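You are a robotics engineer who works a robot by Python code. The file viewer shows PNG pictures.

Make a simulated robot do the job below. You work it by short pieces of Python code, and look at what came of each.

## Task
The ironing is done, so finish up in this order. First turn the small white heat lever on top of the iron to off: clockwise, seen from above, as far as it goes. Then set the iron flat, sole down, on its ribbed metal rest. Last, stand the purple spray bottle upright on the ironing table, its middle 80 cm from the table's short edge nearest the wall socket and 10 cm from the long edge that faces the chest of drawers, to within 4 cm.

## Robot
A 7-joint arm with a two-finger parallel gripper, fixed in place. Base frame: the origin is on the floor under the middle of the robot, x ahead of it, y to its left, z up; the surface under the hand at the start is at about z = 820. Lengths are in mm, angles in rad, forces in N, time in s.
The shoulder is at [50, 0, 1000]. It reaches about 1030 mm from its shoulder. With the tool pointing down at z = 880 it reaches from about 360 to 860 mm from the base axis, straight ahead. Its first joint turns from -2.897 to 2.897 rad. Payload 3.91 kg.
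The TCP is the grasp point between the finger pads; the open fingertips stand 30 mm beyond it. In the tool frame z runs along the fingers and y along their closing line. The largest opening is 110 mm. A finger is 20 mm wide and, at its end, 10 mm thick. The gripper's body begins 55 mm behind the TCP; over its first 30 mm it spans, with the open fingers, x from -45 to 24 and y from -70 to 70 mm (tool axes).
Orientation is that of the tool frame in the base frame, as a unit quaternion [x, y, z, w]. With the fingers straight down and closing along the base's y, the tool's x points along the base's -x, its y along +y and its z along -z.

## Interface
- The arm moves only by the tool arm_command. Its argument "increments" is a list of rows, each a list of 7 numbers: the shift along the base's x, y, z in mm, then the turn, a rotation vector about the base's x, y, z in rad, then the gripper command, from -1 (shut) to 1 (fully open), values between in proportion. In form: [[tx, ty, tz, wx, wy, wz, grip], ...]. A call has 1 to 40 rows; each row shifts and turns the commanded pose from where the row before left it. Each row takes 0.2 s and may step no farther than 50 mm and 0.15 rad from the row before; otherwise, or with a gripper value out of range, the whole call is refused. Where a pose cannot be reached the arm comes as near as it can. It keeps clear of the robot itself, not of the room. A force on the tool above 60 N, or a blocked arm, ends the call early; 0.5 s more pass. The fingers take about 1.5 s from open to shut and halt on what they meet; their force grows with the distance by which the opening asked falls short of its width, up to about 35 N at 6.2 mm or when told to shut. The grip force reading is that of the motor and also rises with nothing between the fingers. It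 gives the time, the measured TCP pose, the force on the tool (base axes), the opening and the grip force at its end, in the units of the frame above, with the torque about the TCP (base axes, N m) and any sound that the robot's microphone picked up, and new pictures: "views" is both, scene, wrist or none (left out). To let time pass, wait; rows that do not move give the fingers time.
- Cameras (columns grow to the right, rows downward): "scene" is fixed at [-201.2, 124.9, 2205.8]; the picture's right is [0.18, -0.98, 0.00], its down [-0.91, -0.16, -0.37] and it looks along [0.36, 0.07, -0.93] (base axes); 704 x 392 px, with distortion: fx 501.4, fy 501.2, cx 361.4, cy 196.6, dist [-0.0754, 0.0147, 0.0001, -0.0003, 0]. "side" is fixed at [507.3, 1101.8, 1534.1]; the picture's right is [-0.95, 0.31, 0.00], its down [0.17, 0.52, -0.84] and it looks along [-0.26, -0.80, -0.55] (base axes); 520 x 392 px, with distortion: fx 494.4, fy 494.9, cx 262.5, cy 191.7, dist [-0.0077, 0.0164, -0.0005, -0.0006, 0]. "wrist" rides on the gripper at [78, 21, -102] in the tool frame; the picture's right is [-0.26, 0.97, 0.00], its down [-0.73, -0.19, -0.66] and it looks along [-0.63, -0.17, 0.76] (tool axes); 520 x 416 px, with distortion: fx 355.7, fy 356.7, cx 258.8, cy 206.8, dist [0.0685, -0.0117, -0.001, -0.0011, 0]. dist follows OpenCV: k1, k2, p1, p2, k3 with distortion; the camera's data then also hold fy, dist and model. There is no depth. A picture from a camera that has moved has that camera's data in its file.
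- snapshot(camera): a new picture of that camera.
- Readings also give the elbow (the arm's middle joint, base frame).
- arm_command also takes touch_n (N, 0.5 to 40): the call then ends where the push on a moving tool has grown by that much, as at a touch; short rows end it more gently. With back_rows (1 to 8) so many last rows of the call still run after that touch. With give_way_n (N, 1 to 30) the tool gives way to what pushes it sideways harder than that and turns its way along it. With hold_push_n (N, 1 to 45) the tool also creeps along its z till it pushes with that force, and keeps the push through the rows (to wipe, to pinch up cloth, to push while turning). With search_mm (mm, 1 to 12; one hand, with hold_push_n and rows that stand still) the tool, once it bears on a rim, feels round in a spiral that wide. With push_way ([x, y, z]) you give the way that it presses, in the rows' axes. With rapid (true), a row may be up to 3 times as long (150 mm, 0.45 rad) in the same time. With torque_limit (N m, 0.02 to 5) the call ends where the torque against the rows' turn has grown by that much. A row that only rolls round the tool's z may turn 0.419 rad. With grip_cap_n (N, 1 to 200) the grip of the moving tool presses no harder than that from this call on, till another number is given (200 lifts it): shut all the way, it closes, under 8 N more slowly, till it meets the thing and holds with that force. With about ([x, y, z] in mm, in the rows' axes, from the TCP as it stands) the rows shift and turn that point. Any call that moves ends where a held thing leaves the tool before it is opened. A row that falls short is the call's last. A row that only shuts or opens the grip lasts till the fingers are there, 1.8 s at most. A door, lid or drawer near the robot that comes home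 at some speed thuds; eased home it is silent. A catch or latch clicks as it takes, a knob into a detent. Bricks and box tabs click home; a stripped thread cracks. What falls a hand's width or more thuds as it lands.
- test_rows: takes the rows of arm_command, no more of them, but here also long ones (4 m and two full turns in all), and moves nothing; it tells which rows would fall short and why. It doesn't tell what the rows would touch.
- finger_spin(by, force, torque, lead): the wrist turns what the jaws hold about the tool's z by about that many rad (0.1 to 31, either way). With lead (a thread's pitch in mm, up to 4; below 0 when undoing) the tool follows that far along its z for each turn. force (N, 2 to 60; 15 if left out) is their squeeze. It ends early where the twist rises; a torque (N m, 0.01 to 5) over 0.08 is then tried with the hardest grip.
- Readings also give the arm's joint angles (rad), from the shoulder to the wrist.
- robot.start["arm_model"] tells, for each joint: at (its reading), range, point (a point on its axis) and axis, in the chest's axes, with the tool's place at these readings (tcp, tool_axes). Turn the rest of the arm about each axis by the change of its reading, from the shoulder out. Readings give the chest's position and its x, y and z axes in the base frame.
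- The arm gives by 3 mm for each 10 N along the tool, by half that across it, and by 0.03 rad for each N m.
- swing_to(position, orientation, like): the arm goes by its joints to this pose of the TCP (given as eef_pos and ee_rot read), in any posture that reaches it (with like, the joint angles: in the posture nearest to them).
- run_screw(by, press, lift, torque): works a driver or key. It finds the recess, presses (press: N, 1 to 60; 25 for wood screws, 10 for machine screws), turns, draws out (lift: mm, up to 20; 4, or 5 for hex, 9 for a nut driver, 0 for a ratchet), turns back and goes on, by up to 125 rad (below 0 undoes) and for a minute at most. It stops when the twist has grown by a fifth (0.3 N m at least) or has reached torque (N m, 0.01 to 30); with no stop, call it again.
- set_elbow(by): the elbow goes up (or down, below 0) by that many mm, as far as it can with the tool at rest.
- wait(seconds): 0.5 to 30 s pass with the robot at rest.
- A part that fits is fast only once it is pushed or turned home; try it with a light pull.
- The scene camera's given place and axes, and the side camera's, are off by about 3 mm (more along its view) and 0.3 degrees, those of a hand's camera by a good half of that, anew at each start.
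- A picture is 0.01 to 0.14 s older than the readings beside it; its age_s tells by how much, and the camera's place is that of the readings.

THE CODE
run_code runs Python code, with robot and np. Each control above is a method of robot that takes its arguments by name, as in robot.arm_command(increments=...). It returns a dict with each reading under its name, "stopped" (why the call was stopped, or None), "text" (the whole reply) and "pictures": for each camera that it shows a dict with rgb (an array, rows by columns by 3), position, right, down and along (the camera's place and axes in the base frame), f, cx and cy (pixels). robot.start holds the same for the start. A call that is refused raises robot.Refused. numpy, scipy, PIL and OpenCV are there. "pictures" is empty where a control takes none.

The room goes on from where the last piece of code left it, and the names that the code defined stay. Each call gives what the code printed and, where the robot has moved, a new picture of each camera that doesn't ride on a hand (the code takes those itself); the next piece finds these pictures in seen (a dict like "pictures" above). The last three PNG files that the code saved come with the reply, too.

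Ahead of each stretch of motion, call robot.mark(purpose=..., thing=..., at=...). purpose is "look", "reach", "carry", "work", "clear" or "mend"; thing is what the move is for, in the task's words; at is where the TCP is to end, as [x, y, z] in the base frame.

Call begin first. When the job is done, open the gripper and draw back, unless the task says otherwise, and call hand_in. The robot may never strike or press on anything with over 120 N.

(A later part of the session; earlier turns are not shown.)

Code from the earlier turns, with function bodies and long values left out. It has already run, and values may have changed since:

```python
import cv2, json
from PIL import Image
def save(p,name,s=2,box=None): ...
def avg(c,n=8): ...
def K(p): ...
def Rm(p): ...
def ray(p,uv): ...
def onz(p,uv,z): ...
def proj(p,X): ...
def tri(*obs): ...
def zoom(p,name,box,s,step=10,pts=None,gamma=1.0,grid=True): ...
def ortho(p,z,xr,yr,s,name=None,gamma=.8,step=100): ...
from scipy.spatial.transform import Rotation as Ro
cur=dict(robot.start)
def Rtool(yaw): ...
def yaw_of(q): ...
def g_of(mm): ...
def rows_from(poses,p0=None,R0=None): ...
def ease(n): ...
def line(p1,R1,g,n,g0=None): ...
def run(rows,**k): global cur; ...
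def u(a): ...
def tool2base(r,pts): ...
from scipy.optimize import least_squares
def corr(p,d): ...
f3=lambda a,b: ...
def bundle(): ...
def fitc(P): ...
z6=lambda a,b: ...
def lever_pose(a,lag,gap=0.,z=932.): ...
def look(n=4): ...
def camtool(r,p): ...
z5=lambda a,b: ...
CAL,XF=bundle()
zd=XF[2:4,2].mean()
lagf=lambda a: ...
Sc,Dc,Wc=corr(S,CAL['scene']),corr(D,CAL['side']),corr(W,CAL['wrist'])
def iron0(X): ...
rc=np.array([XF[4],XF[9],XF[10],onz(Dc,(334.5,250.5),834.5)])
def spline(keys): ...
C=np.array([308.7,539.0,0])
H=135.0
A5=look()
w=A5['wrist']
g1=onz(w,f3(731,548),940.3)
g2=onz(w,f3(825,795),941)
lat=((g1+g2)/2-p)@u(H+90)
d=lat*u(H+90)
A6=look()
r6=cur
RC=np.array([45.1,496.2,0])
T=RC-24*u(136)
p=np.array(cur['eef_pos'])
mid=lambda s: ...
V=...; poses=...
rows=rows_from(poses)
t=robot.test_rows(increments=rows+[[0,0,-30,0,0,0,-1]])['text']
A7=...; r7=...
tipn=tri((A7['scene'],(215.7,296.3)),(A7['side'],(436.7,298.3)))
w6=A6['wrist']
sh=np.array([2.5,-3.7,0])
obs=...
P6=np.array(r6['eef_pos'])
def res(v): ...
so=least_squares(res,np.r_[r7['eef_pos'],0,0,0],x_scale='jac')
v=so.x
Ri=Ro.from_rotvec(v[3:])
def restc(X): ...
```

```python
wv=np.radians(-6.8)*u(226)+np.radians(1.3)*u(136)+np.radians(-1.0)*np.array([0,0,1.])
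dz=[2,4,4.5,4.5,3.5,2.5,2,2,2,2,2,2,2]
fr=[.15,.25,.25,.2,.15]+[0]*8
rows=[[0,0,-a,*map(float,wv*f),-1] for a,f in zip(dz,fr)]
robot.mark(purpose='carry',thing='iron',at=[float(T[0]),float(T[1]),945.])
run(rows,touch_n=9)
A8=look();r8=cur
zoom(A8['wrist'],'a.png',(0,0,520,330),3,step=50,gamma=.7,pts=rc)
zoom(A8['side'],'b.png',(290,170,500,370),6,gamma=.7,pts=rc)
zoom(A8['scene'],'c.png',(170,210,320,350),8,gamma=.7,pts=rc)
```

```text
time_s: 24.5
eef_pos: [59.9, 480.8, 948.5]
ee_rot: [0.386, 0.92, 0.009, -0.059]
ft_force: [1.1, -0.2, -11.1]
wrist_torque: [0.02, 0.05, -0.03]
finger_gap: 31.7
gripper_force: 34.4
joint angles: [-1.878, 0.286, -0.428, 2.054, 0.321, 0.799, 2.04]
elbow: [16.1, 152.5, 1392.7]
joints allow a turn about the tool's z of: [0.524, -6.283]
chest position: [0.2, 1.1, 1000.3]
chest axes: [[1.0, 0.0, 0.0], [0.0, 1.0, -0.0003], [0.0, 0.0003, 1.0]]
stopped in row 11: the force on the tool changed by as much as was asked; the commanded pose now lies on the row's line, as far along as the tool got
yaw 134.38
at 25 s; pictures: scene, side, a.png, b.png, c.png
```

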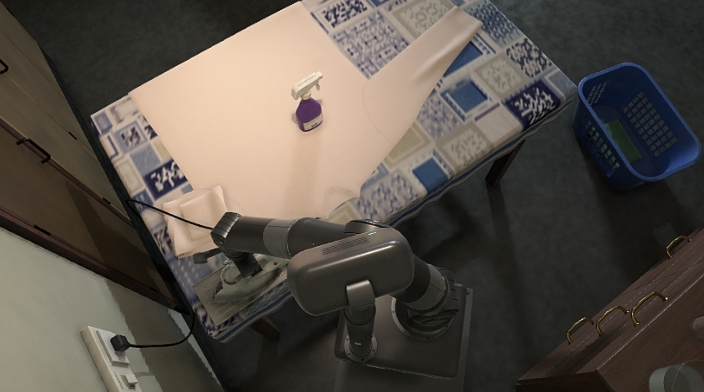

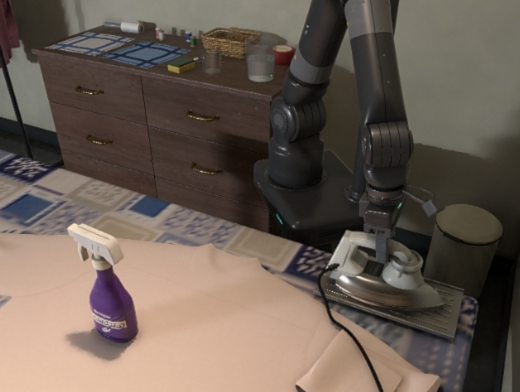

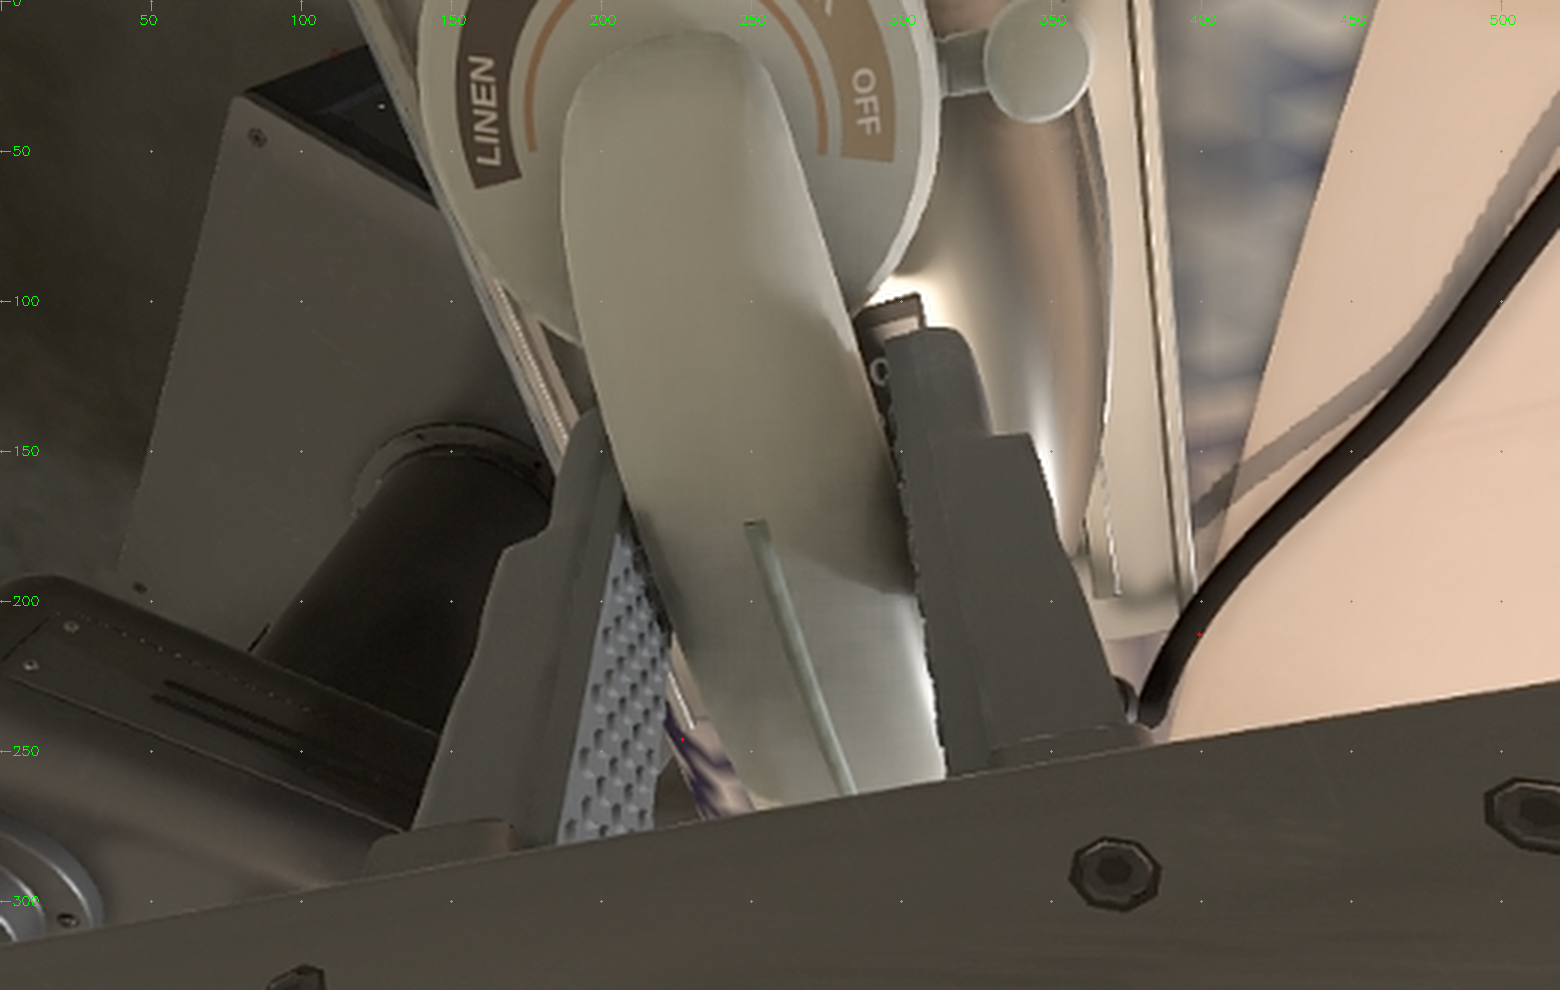

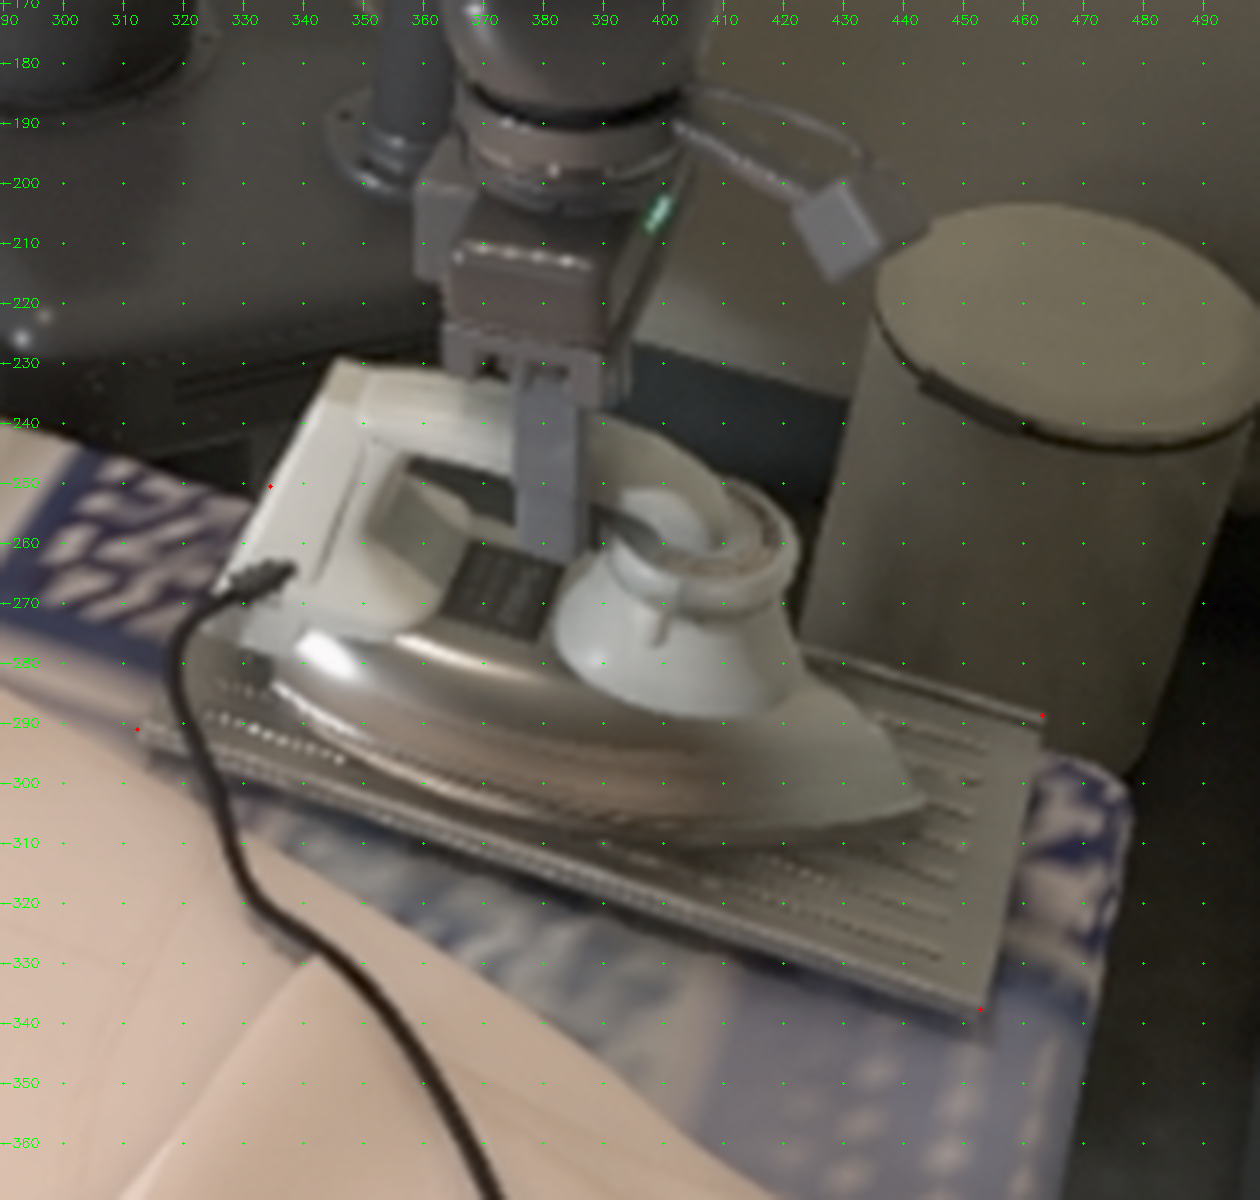

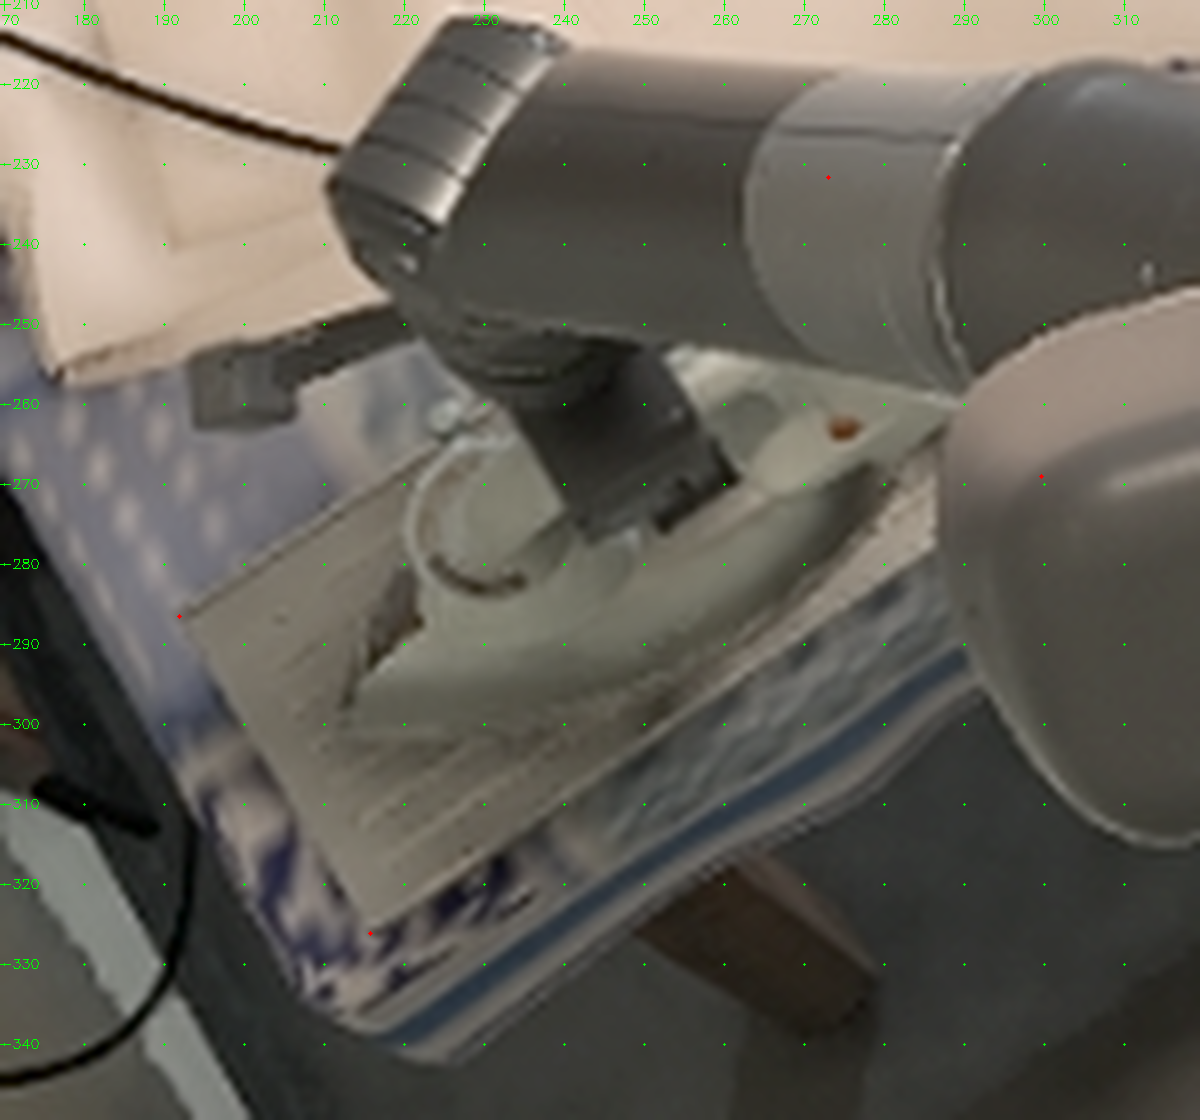

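```python
print('tip',restc(tri((A8['scene'],(210.5,302)),(A8['side'],(444,302)))[0]),'rear right',restc(onz(A8['side'],(334.5,283.5),840)))
S8,D8=A8['scene'],A8['side']
# view in the table's axes
def tview(p,z,o,ang,ar,br,s,step=50,gamma=.7):
    A_,B_=np.meshgrid(np.arange(ar[0],ar[1],1/s),np.arange(br[1],br[0],-1/s))
    Pn=np.array([o[0],o[1],z])+A_.reshape(-1,1)*u(ang)+B_.reshape(-1,1)*u(ang+90)
    c=(Pn-p['position'])@Rm(p).T; x=c[:,0]/c[:,2];y=c[:,1]/c[:,2];r2=x*x+y*y;k=p['dist'];g=1+k[0]*r2+k[1]*r2*r2
    U=p['f']*(x*g+2*k[2]*x*y+k[3]*(r2+2*x*x))+p['cx'];V_=p['fy']*(y*g+k[2]*(r2+2*y*y)+2*k[3]*x*y)+p['cy'];U[(c[:,2]<=0)|(r2>1.5)]=-10
    im=cv2.remap(p['rgb'],U.reshape(A_.shape).astype('f4'),V_.reshape(A_.shape).astype('f4'),cv2.INTER_CUBIC)
    im=np.ascontiguousarray((255*(im/255.)**gamma).astype(np.uint8))
    for a in range(-(-ar[0]//step)*step,ar[1],step):
        cv2.putText(im,str(a),(int((a-ar[0])*s)-12,12),0,.4,(0,255,0),1)
        for b in range(-(-br[0]//step)*step,br[1],step): cv2.drawMarker(im,(int((a-ar[0])*s),int((br[1]-b)*s)),(255,0,0) if a==0 or b==0 else (0,255,0),0,5,1)
    for b in range(-(-br[0]//step)*step,br[1],step): cv2.putText(im,str(b),(2,int((br[1]-b)*s)+4),0,.4,(0,255,0),1)
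    return im
O=np.array([-122,562,0.]);TA=-44.7
Image.fromarray(tview(S8,820,O,TA,(-100,1450),(-100,900),1.1)).save('a.png')
Image.fromarray(tview(D8,820,O,TA,(-100,1450),(-100,700),1.1)).save('b.png')
zoom(S8,'c.png',(275,60,345,145),12,gamma=.9)
```

```text
tip [109.314   4.418 844.141] rear right [-100.027  -35.884  840.   ]
at 25 s; pictures: a.png, b.png, c.png
```

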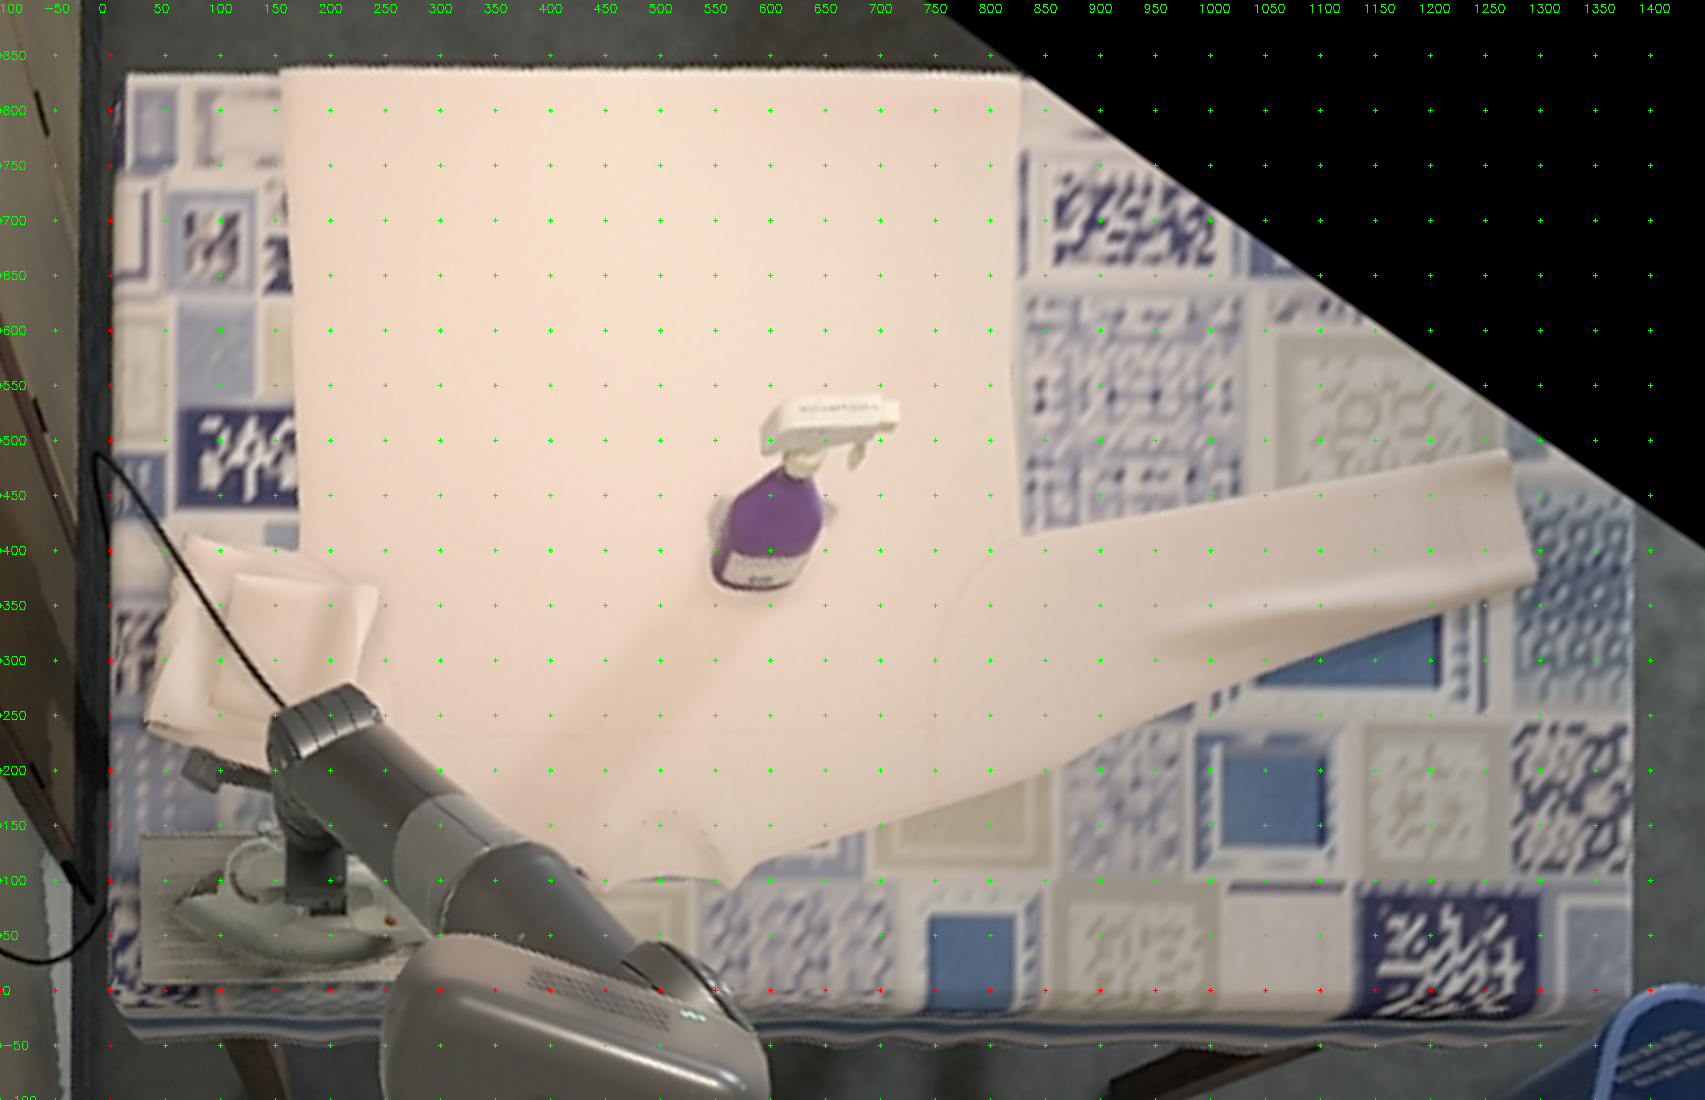

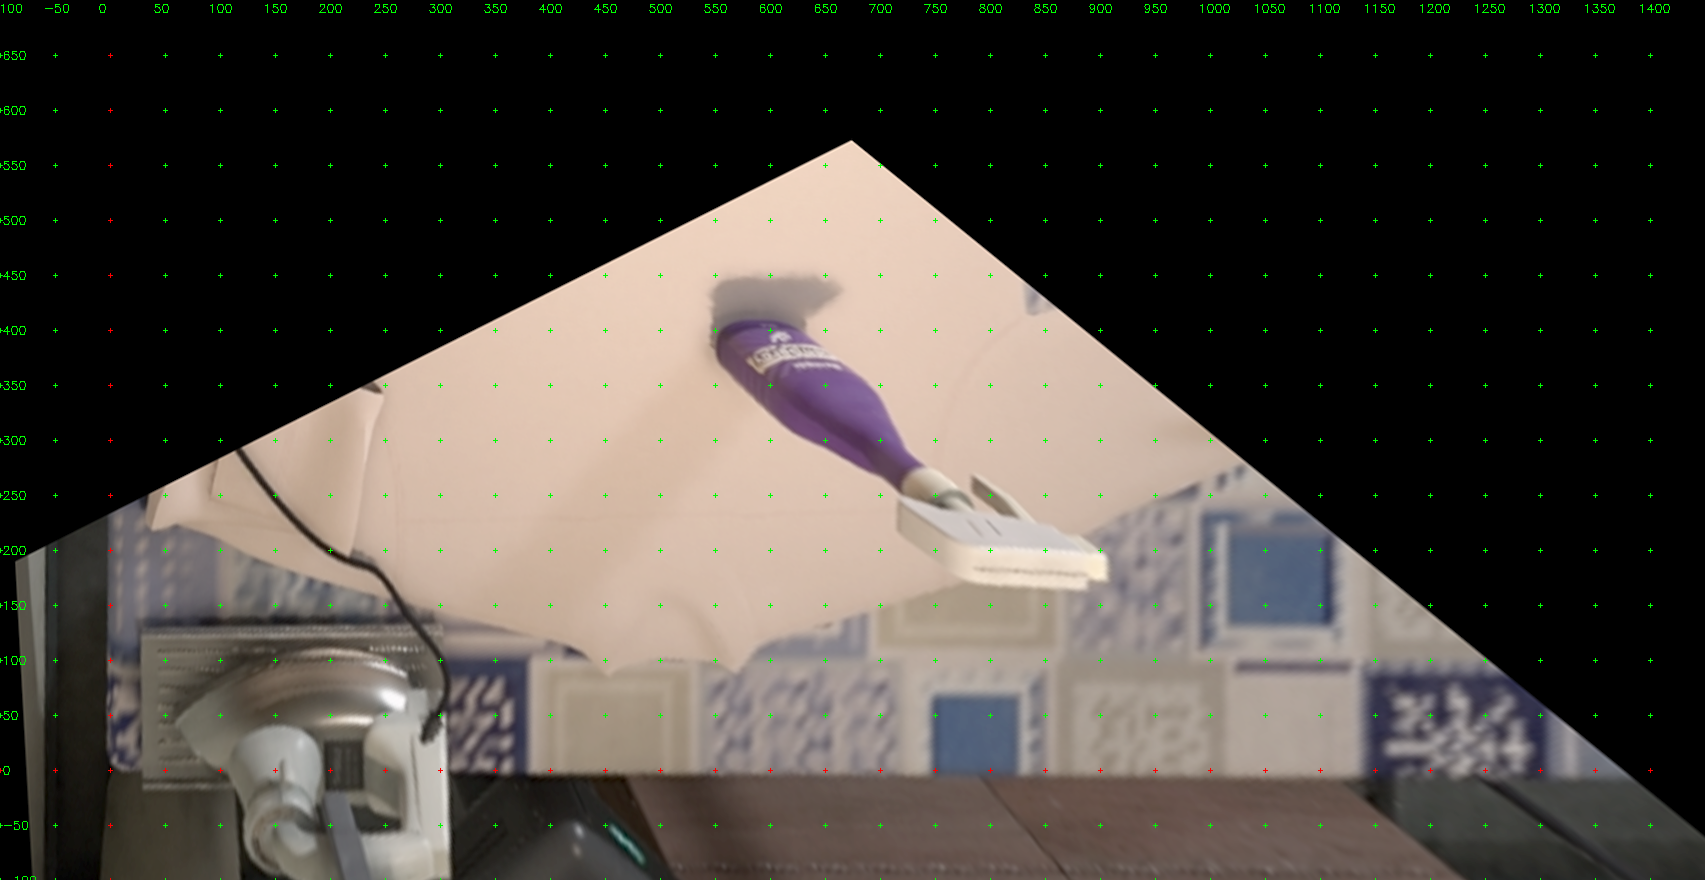

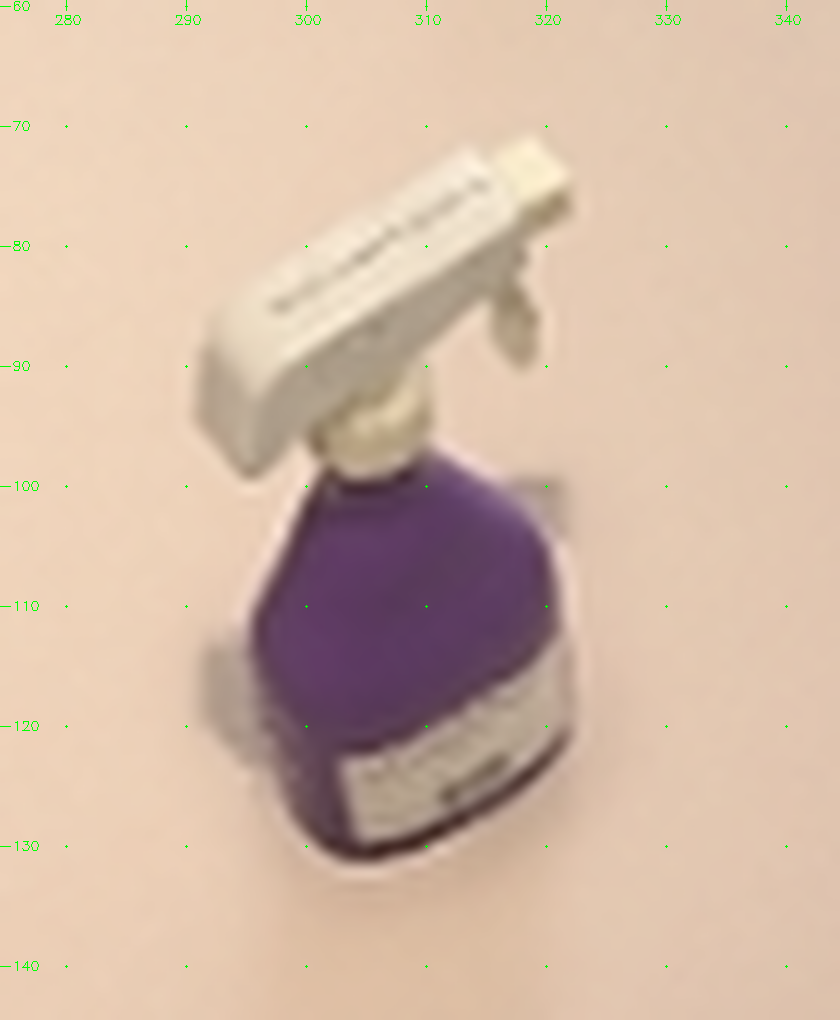

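```python
p=np.array(cur['eef_pos'])
robot.mark(purpose='carry',thing='iron',at=[float(p[0]),float(p[1]),float(p[2]-4)])
run([[0,0,-2,0,0,0,-1],[0,0,-2,0,0,0,-1]])
if cur['ft_force'][2]>-8:
    robot.mark(purpose='clear',thing='iron',at=[float(v) for v in cur['eef_pos']])
    run([[0,0,0,0,0,0,g_of(62)]])
A9=look();r9=cur
zoom(A9['wrist'],'a.png',(0,0,520,330),3,step=50,gamma=.7,pts=rc)
zoom(A9['side'],'b.png',(290,170,500,370),6,gamma=.7,pts=rc)
def tab(X): d=np.array(X)-O;return np.array([d@u(TA),d@u(TA+90),X[2]])
for n,a,b in [('collar',(305.3,94.8),(101.5,261.5)),('trigger tip',(318,90),(85.5,259)),('head rear low',(293,97),(118.5,260.5)),('nozzle',(319,73.8),(72.5,226))]:
    X=tri((S8,a),(D8,b));print(n,X,tab(X[0]))
```

```text
time_s: 25.1
eef_pos: [60.0, 480.4, 948.4]
ee_rot: [0.386, 0.92, 0.009, -0.06]
ft_force: [0.3, 2.5, -0.8]
wrist_torque: [-0.07, 0.14, -0.07]
finger_gap: 31.7
gripper_force: 34.6
joint angles: [-1.876, 0.286, -0.428, 2.056, 0.323, 0.799, 2.04]
elbow: [20.5, 147.1, 1391.8]
joints allow a turn about the tool's z of: [0.524, -6.283]
chest position: [0.2, 1.0, 1000.3]
chest axes: [[1.0, 0.0, 0.0], [0.0, 1.0, -0.0001], [0.0, 0.0001, 1.0]]
yaw 134.38
time_s: 26.9
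eef_pos: [59.8, 480.6, 948.4]
ee_rot: [0.385, 0.921, 0.007, -0.06]
ft_force: [-0.6, -0.4, -0.1]
mean force: [0.09, -0.43, -3.08]
wrist_torque: [0.01, 0.0, 0.02]
finger_gap: 61.7
gripper_force: 0.1
joint angles: [-1.876, 0.286, -0.426, 2.054, 0.319, 0.799, 2.04]
elbow: [20.5, 147.1, 1391.8]
joints allow a turn about the tool's z of: [0.524, -6.283]
chest position: [0.2, 1.0, 1000.3]
chest axes: [[1.0, 0.0, 0.0], [0.0, 1.0, -0.0001], [0.0, 0.0001, 1.0]]
yaw 134.52
collar (array([564.791, 422.079, 984.707]), [2.9, 2.9]) [586.59  383.629 984.707]
trigger tip (array([592.853, 392.203, 973.55 ]), [1.9, 1.9]) [627.551 382.132 973.55 ]
head rear low (array([ 537.869,  450.296, 1003.889]), [1.1, 1.1]) [ 547.606  384.75  1003.889]
nozzle (array([ 601.055,  385.78 , 1041.961]), [1.3, 1.3]) [ 637.9    383.336 1041.961]
at 27 s; pictures: scene, side, a.png, b.png
```

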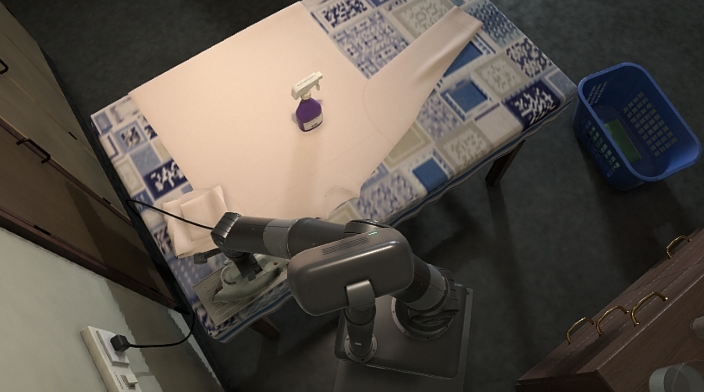

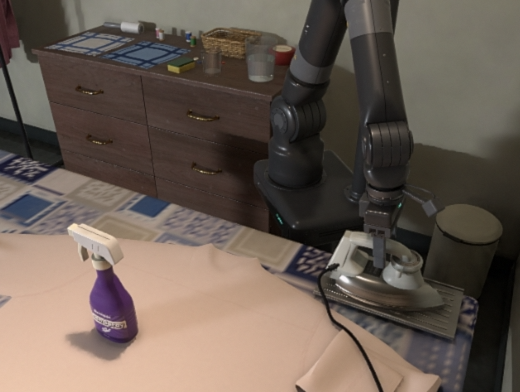

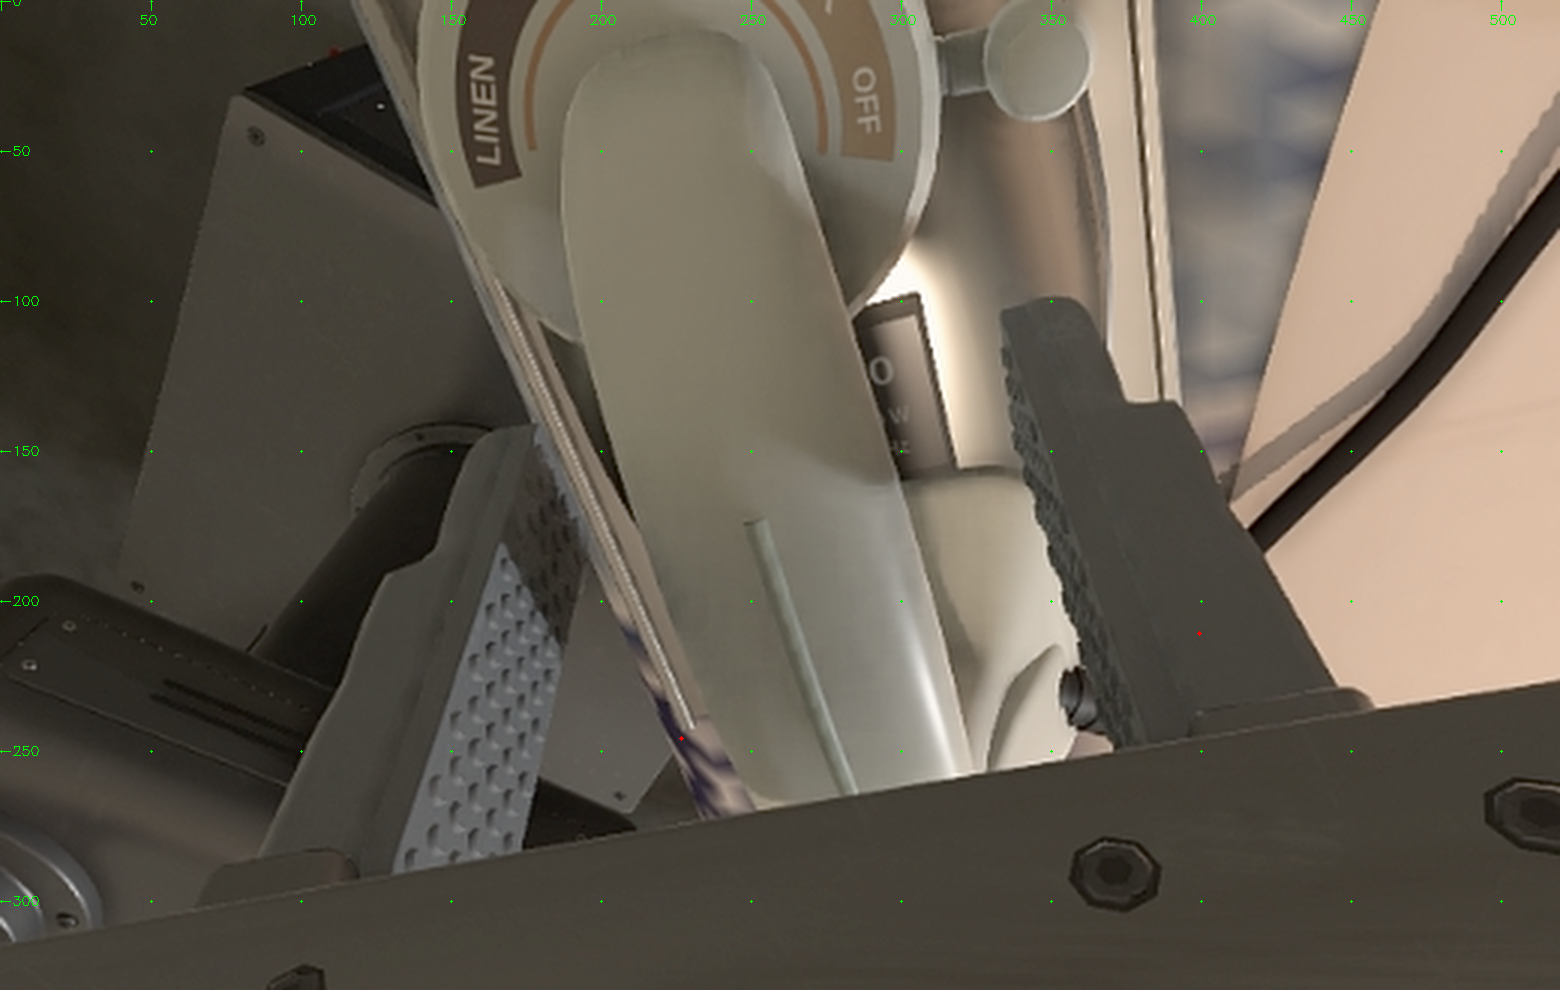

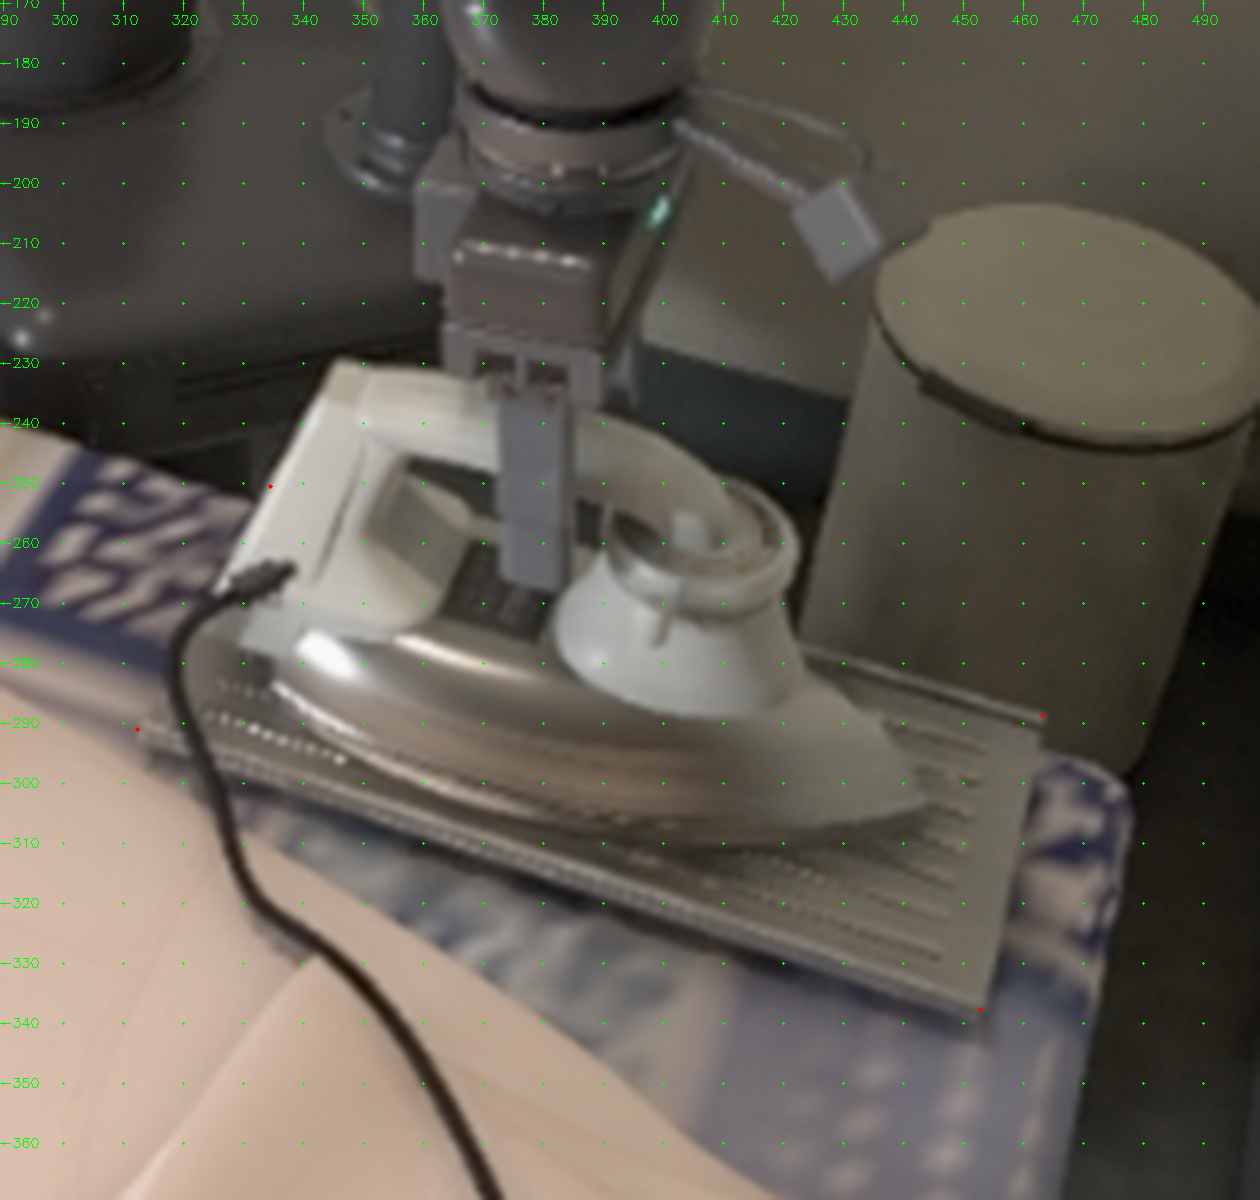

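```python
B=O+586.5*u(TA)+384*u(TA+90)+[0,0,1039];print(B)
p=np.array(cur['eef_pos']);mid=lambda s:(p+(B-p)*s)[:2]
poses,V=spline([(2,p[0]+1,p[1]-1,970,134.5,62),(5,*mid(.03),1035,134.6,62),(12,*mid(.5),1115,135,62),(19,*mid(.97),1110,135.5,62),(21,*B[:2],1090,135.5,62),(26,*B,135.5,62)])
tilt=(Ro.from_quat(cur['ee_rot'])*Rtool(yaw_of(cur['ee_rot'])).inv()).as_rotvec()
poses=[(q,Ro.from_rotvec(tilt*(.5+.5*np.cos(np.pi*np.clip((i-1)/10,0,1))))*Q,g) for i,(q,Q,g) in enumerate(poses)]
rows=rows_from(poses);print(V);print(max(np.linalg.norm(r[:3]) for r in rows));t=robot.test_rows(increments=rows)['text'];print(t)
if t.startswith('every') and max(np.linalg.norm(r[:3]) for r in rows)<50:
    robot.mark(purpose='reach',thing='purple spray bottle',at=[float(v) for v in B])
    run(rows)
    A10=look();r10=cur
    zoom(A10['wrist'],'a.png',(0,0,520,330),3,step=50,gamma=.9,pts=XF[11:13])
    zoom(A10['side'],'b.png',(20,150,190,360),5,gamma=.8)
    zoom(A10['scene'],'c.png',(170,210,320,350),8,gamma=.7,pts=rc)
```

```text
[ 564.987  422.406 1039.   ]
[[  60.086  480.185  955.675  134.508   62.   ]
 [  60.8    479.6    970.     134.5     62.   ]
 [  63.179  479.349  989.65   134.517   62.   ]
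 [  68.131  479.158 1014.345  134.556   62.   ]
 [  74.956  478.854 1035.     134.6     62.   ]
 [  89.484  477.51  1050.898  134.644   62.   ]
 [ 115.863  474.6   1066.786  134.695   62.   ]
 [ 150.86   470.55  1081.776  134.751   62.   ]
 [ 191.243  465.788 1094.98   134.81    62.   ]
 [ 233.781  460.742 1105.51   134.873   62.   ]
 [ 275.242  455.838 1112.48   134.936   62.   ]
 [ 312.394  451.503 1115.     135.      62.   ]
 [ 349.11   447.274 1114.918  135.074   62.   ]
 [ 389.553  442.615 1114.657  135.164   62.   ]
 [ 430.929  437.849 1114.199  135.259   62.   ]
 [ 470.441  433.297 1113.524  135.35    62.   ]
 [ 505.293  429.282 1112.612  135.427   62.   ]
 [ 532.689  426.127 1111.444  135.48    62.   ]
 [ 549.832  424.152 1110.     135.5     62.   ]
 [ 560.181  422.96  1102.124  135.5     62.   ]
 [ 564.987  422.406 1090.     135.5     62.   ]
 [ 564.987  422.406 1078.242  135.5     62.   ]
 [ 564.987  422.406 1064.787  135.5     62.   ]
 [ 564.987  422.406 1052.111  135.5     62.   ]
 [ 564.987  422.406 1042.69   135.5     62.   ]
 [ 564.987  422.406 1039.     135.5     62.   ]]
44.111677219067424
every row is in reach
time_s: 32.5
eef_pos: [565.4, 420.4, 1032.4]
ee_rot: [0.376, 0.926, 0.002, -0.001]
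ft_force: [0.5, -0.6, -0.3]
wrist_torque: [-0.01, 0.0, 0.02]
finger_gap: 61.7
gripper_force: 0.0
joint angles: [-1.047, 0.672, -0.609, 1.279, 0.382, 1.302, 1.213]
elbow: [211.6, 236.3, 1309.8]
joints allow a turn about the tool's z of: [2.094, -4.712]
chest position: [0.3, 1.0, 1000.3]
chest axes: [[1.0, 0.0, -0.0001], [0.0, 1.0, -0.0001], [0.0001, 0.0001, 1.0]]
yaw 135.8
at 33 s; pictures: scene, side, a.png, b.png, c.png
```

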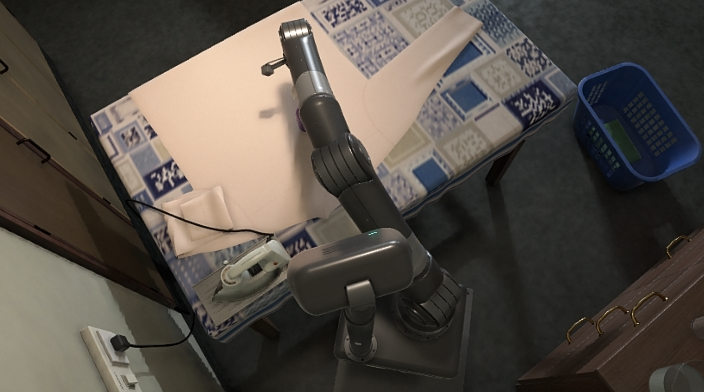

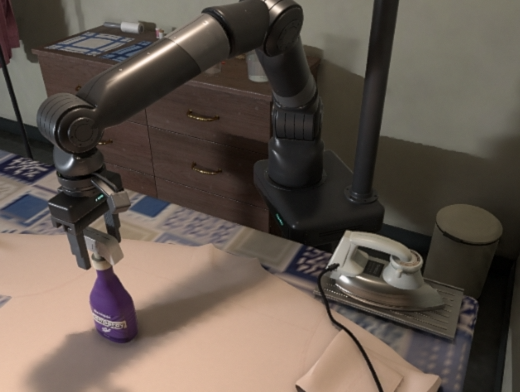

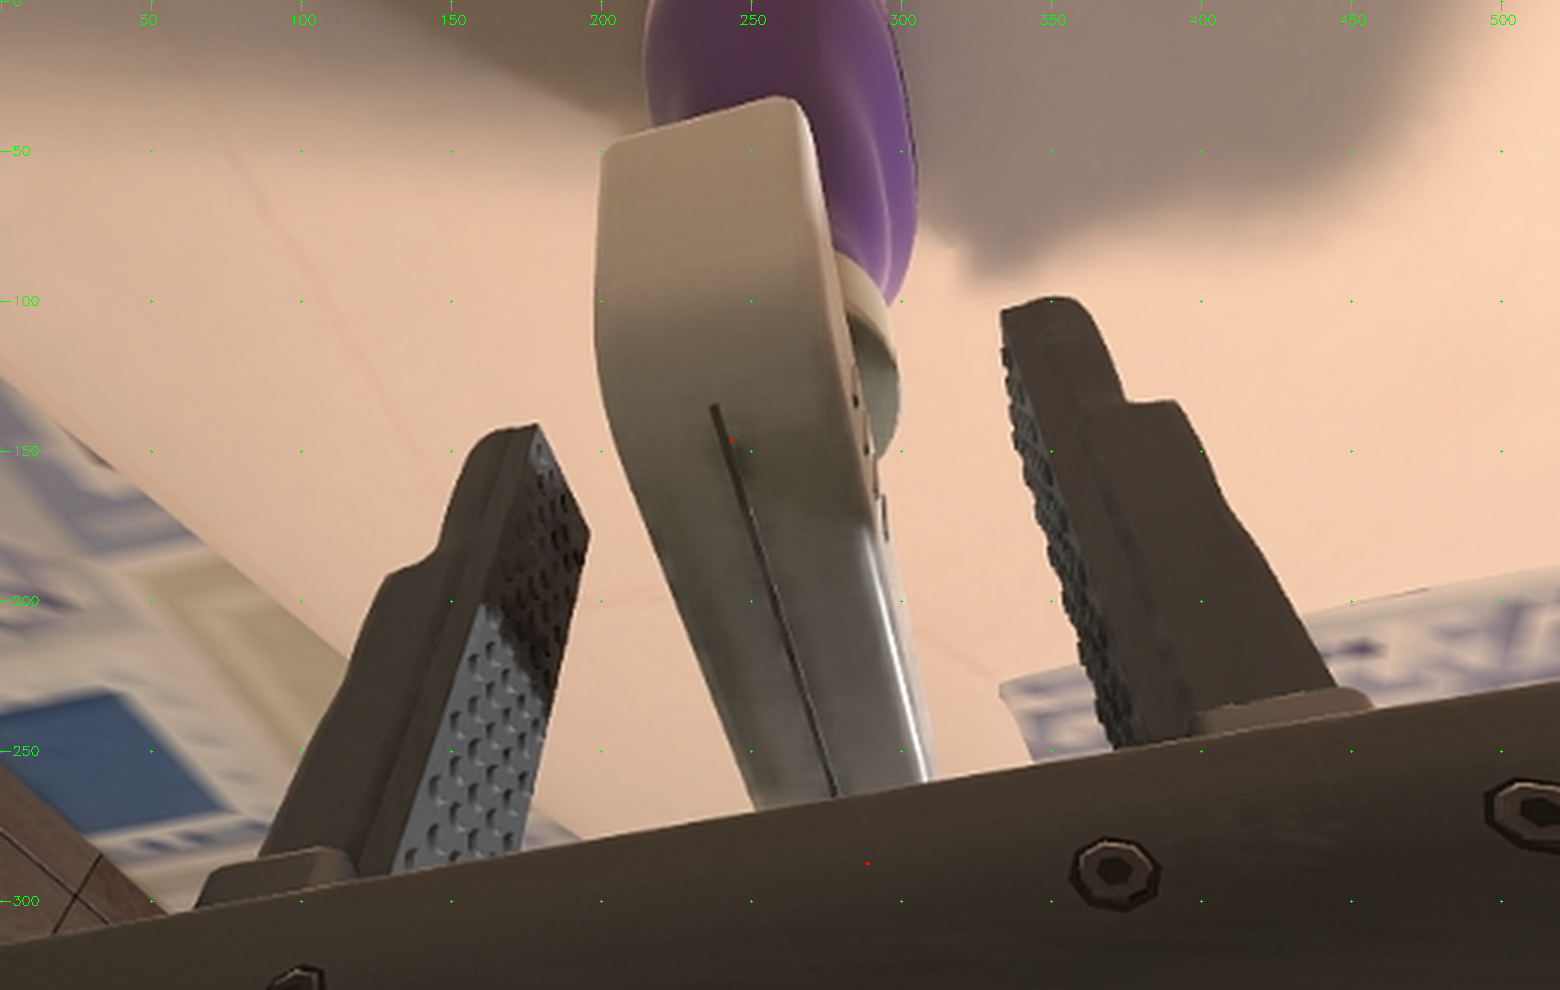

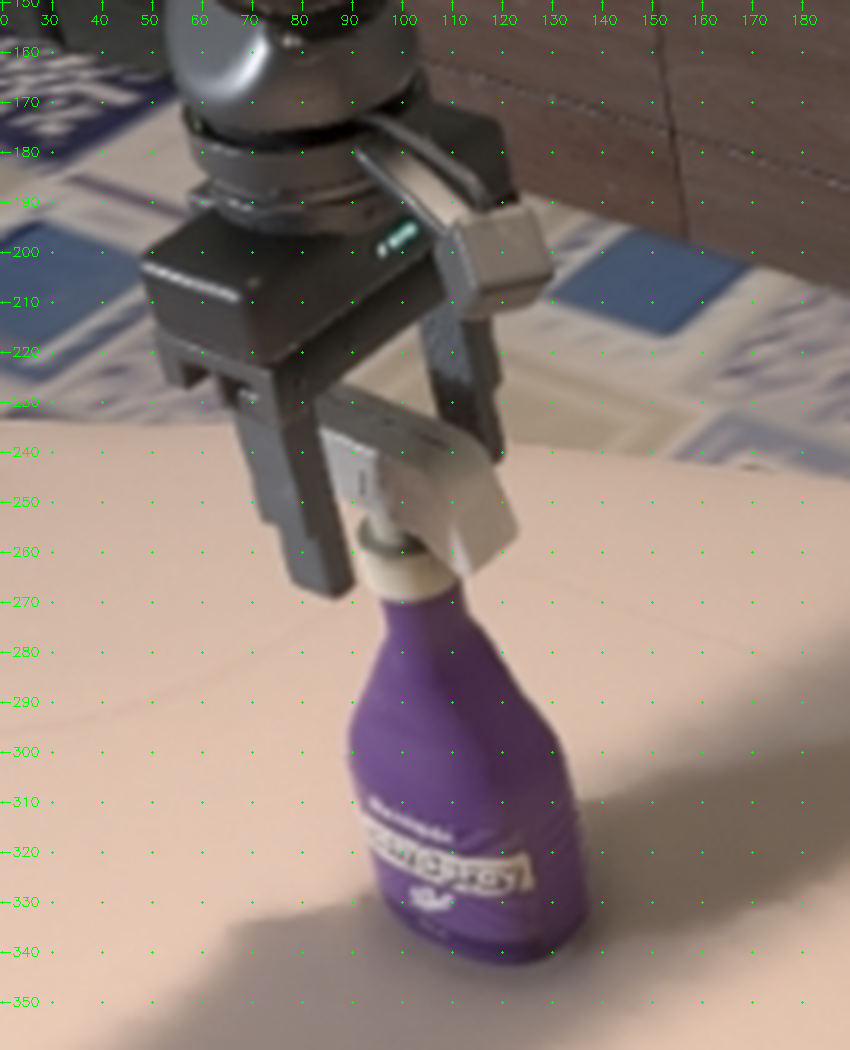

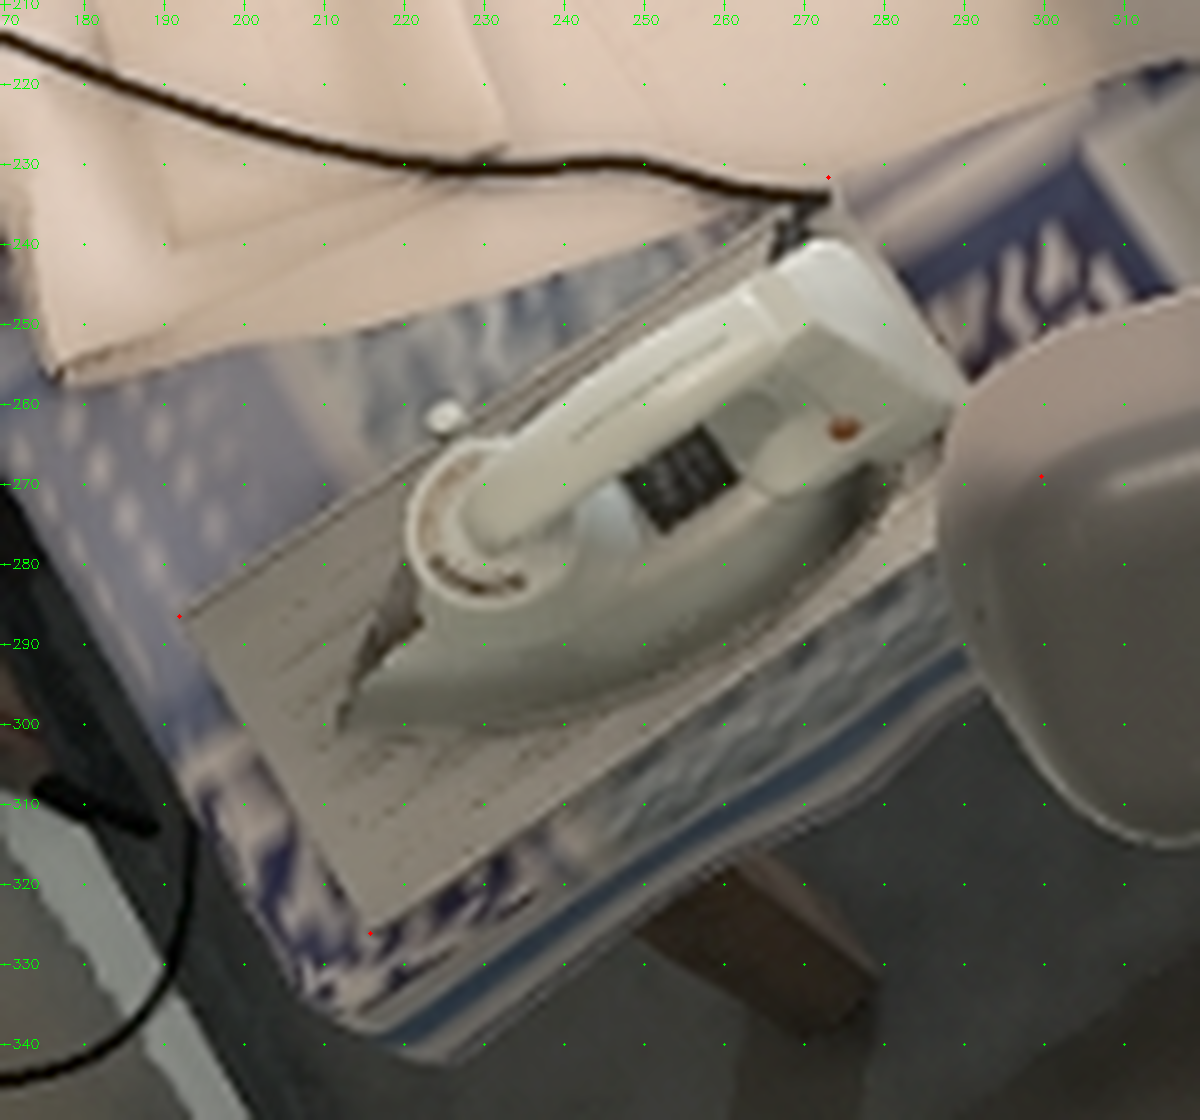

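```python
w=A10['wrist'];g1=onz(w,f3(714,404),1043);g2=onz(w,f3(835,795),1045)
p=np.array(cur['eef_pos']);print('lat',((g1+g2)/2-p)@u(225.5),np.degrees(np.arctan2(*(g1-g2)[[1,0]])))
robot.mark(purpose='reach',thing='purple spray bottle',at=[float(v) for v in p])
run([[0,0,0,0,0,0,-1]],grip_cap_n=28)
A11=look();r11=cur
zoom(A11['wrist'],'a.png',(0,0,520,330),3,step=50,gamma=.9)
zoom(A11['side'],'b.png',(20,150,190,360),5,gamma=.8)
```

```text
lat 0.4240135159874545 134.50588639132312
time_s: 34.3
eef_pos: [565.8, 419.4, 1033.6]
ee_rot: [0.377, 0.926, 0.005, 0.0]
ft_force: [0.4, 1.7, 1.2]
mean force: [0.19, 0.53, 0.24]
wrist_torque: [0.18, -0.06, -0.06]
finger_gap: 23.8
gripper_force: 27.0
joint angles: [-1.045, 0.668, -0.607, 1.283, 0.384, 1.295, 1.211]
elbow: [211.8, 232.3, 1308.3]
joints allow a turn about the tool's z of: [2.094, -4.712]
chest position: [0.2, 1.0, 1000.3]
chest axes: [[1.0, 0.0, -0.0001], [0.0, 1.0, -0.0001], [0.0001, 0.0001, 1.0]]
yaw 135.7
at 34 s; pictures: scene, side, a.png, b.png
```

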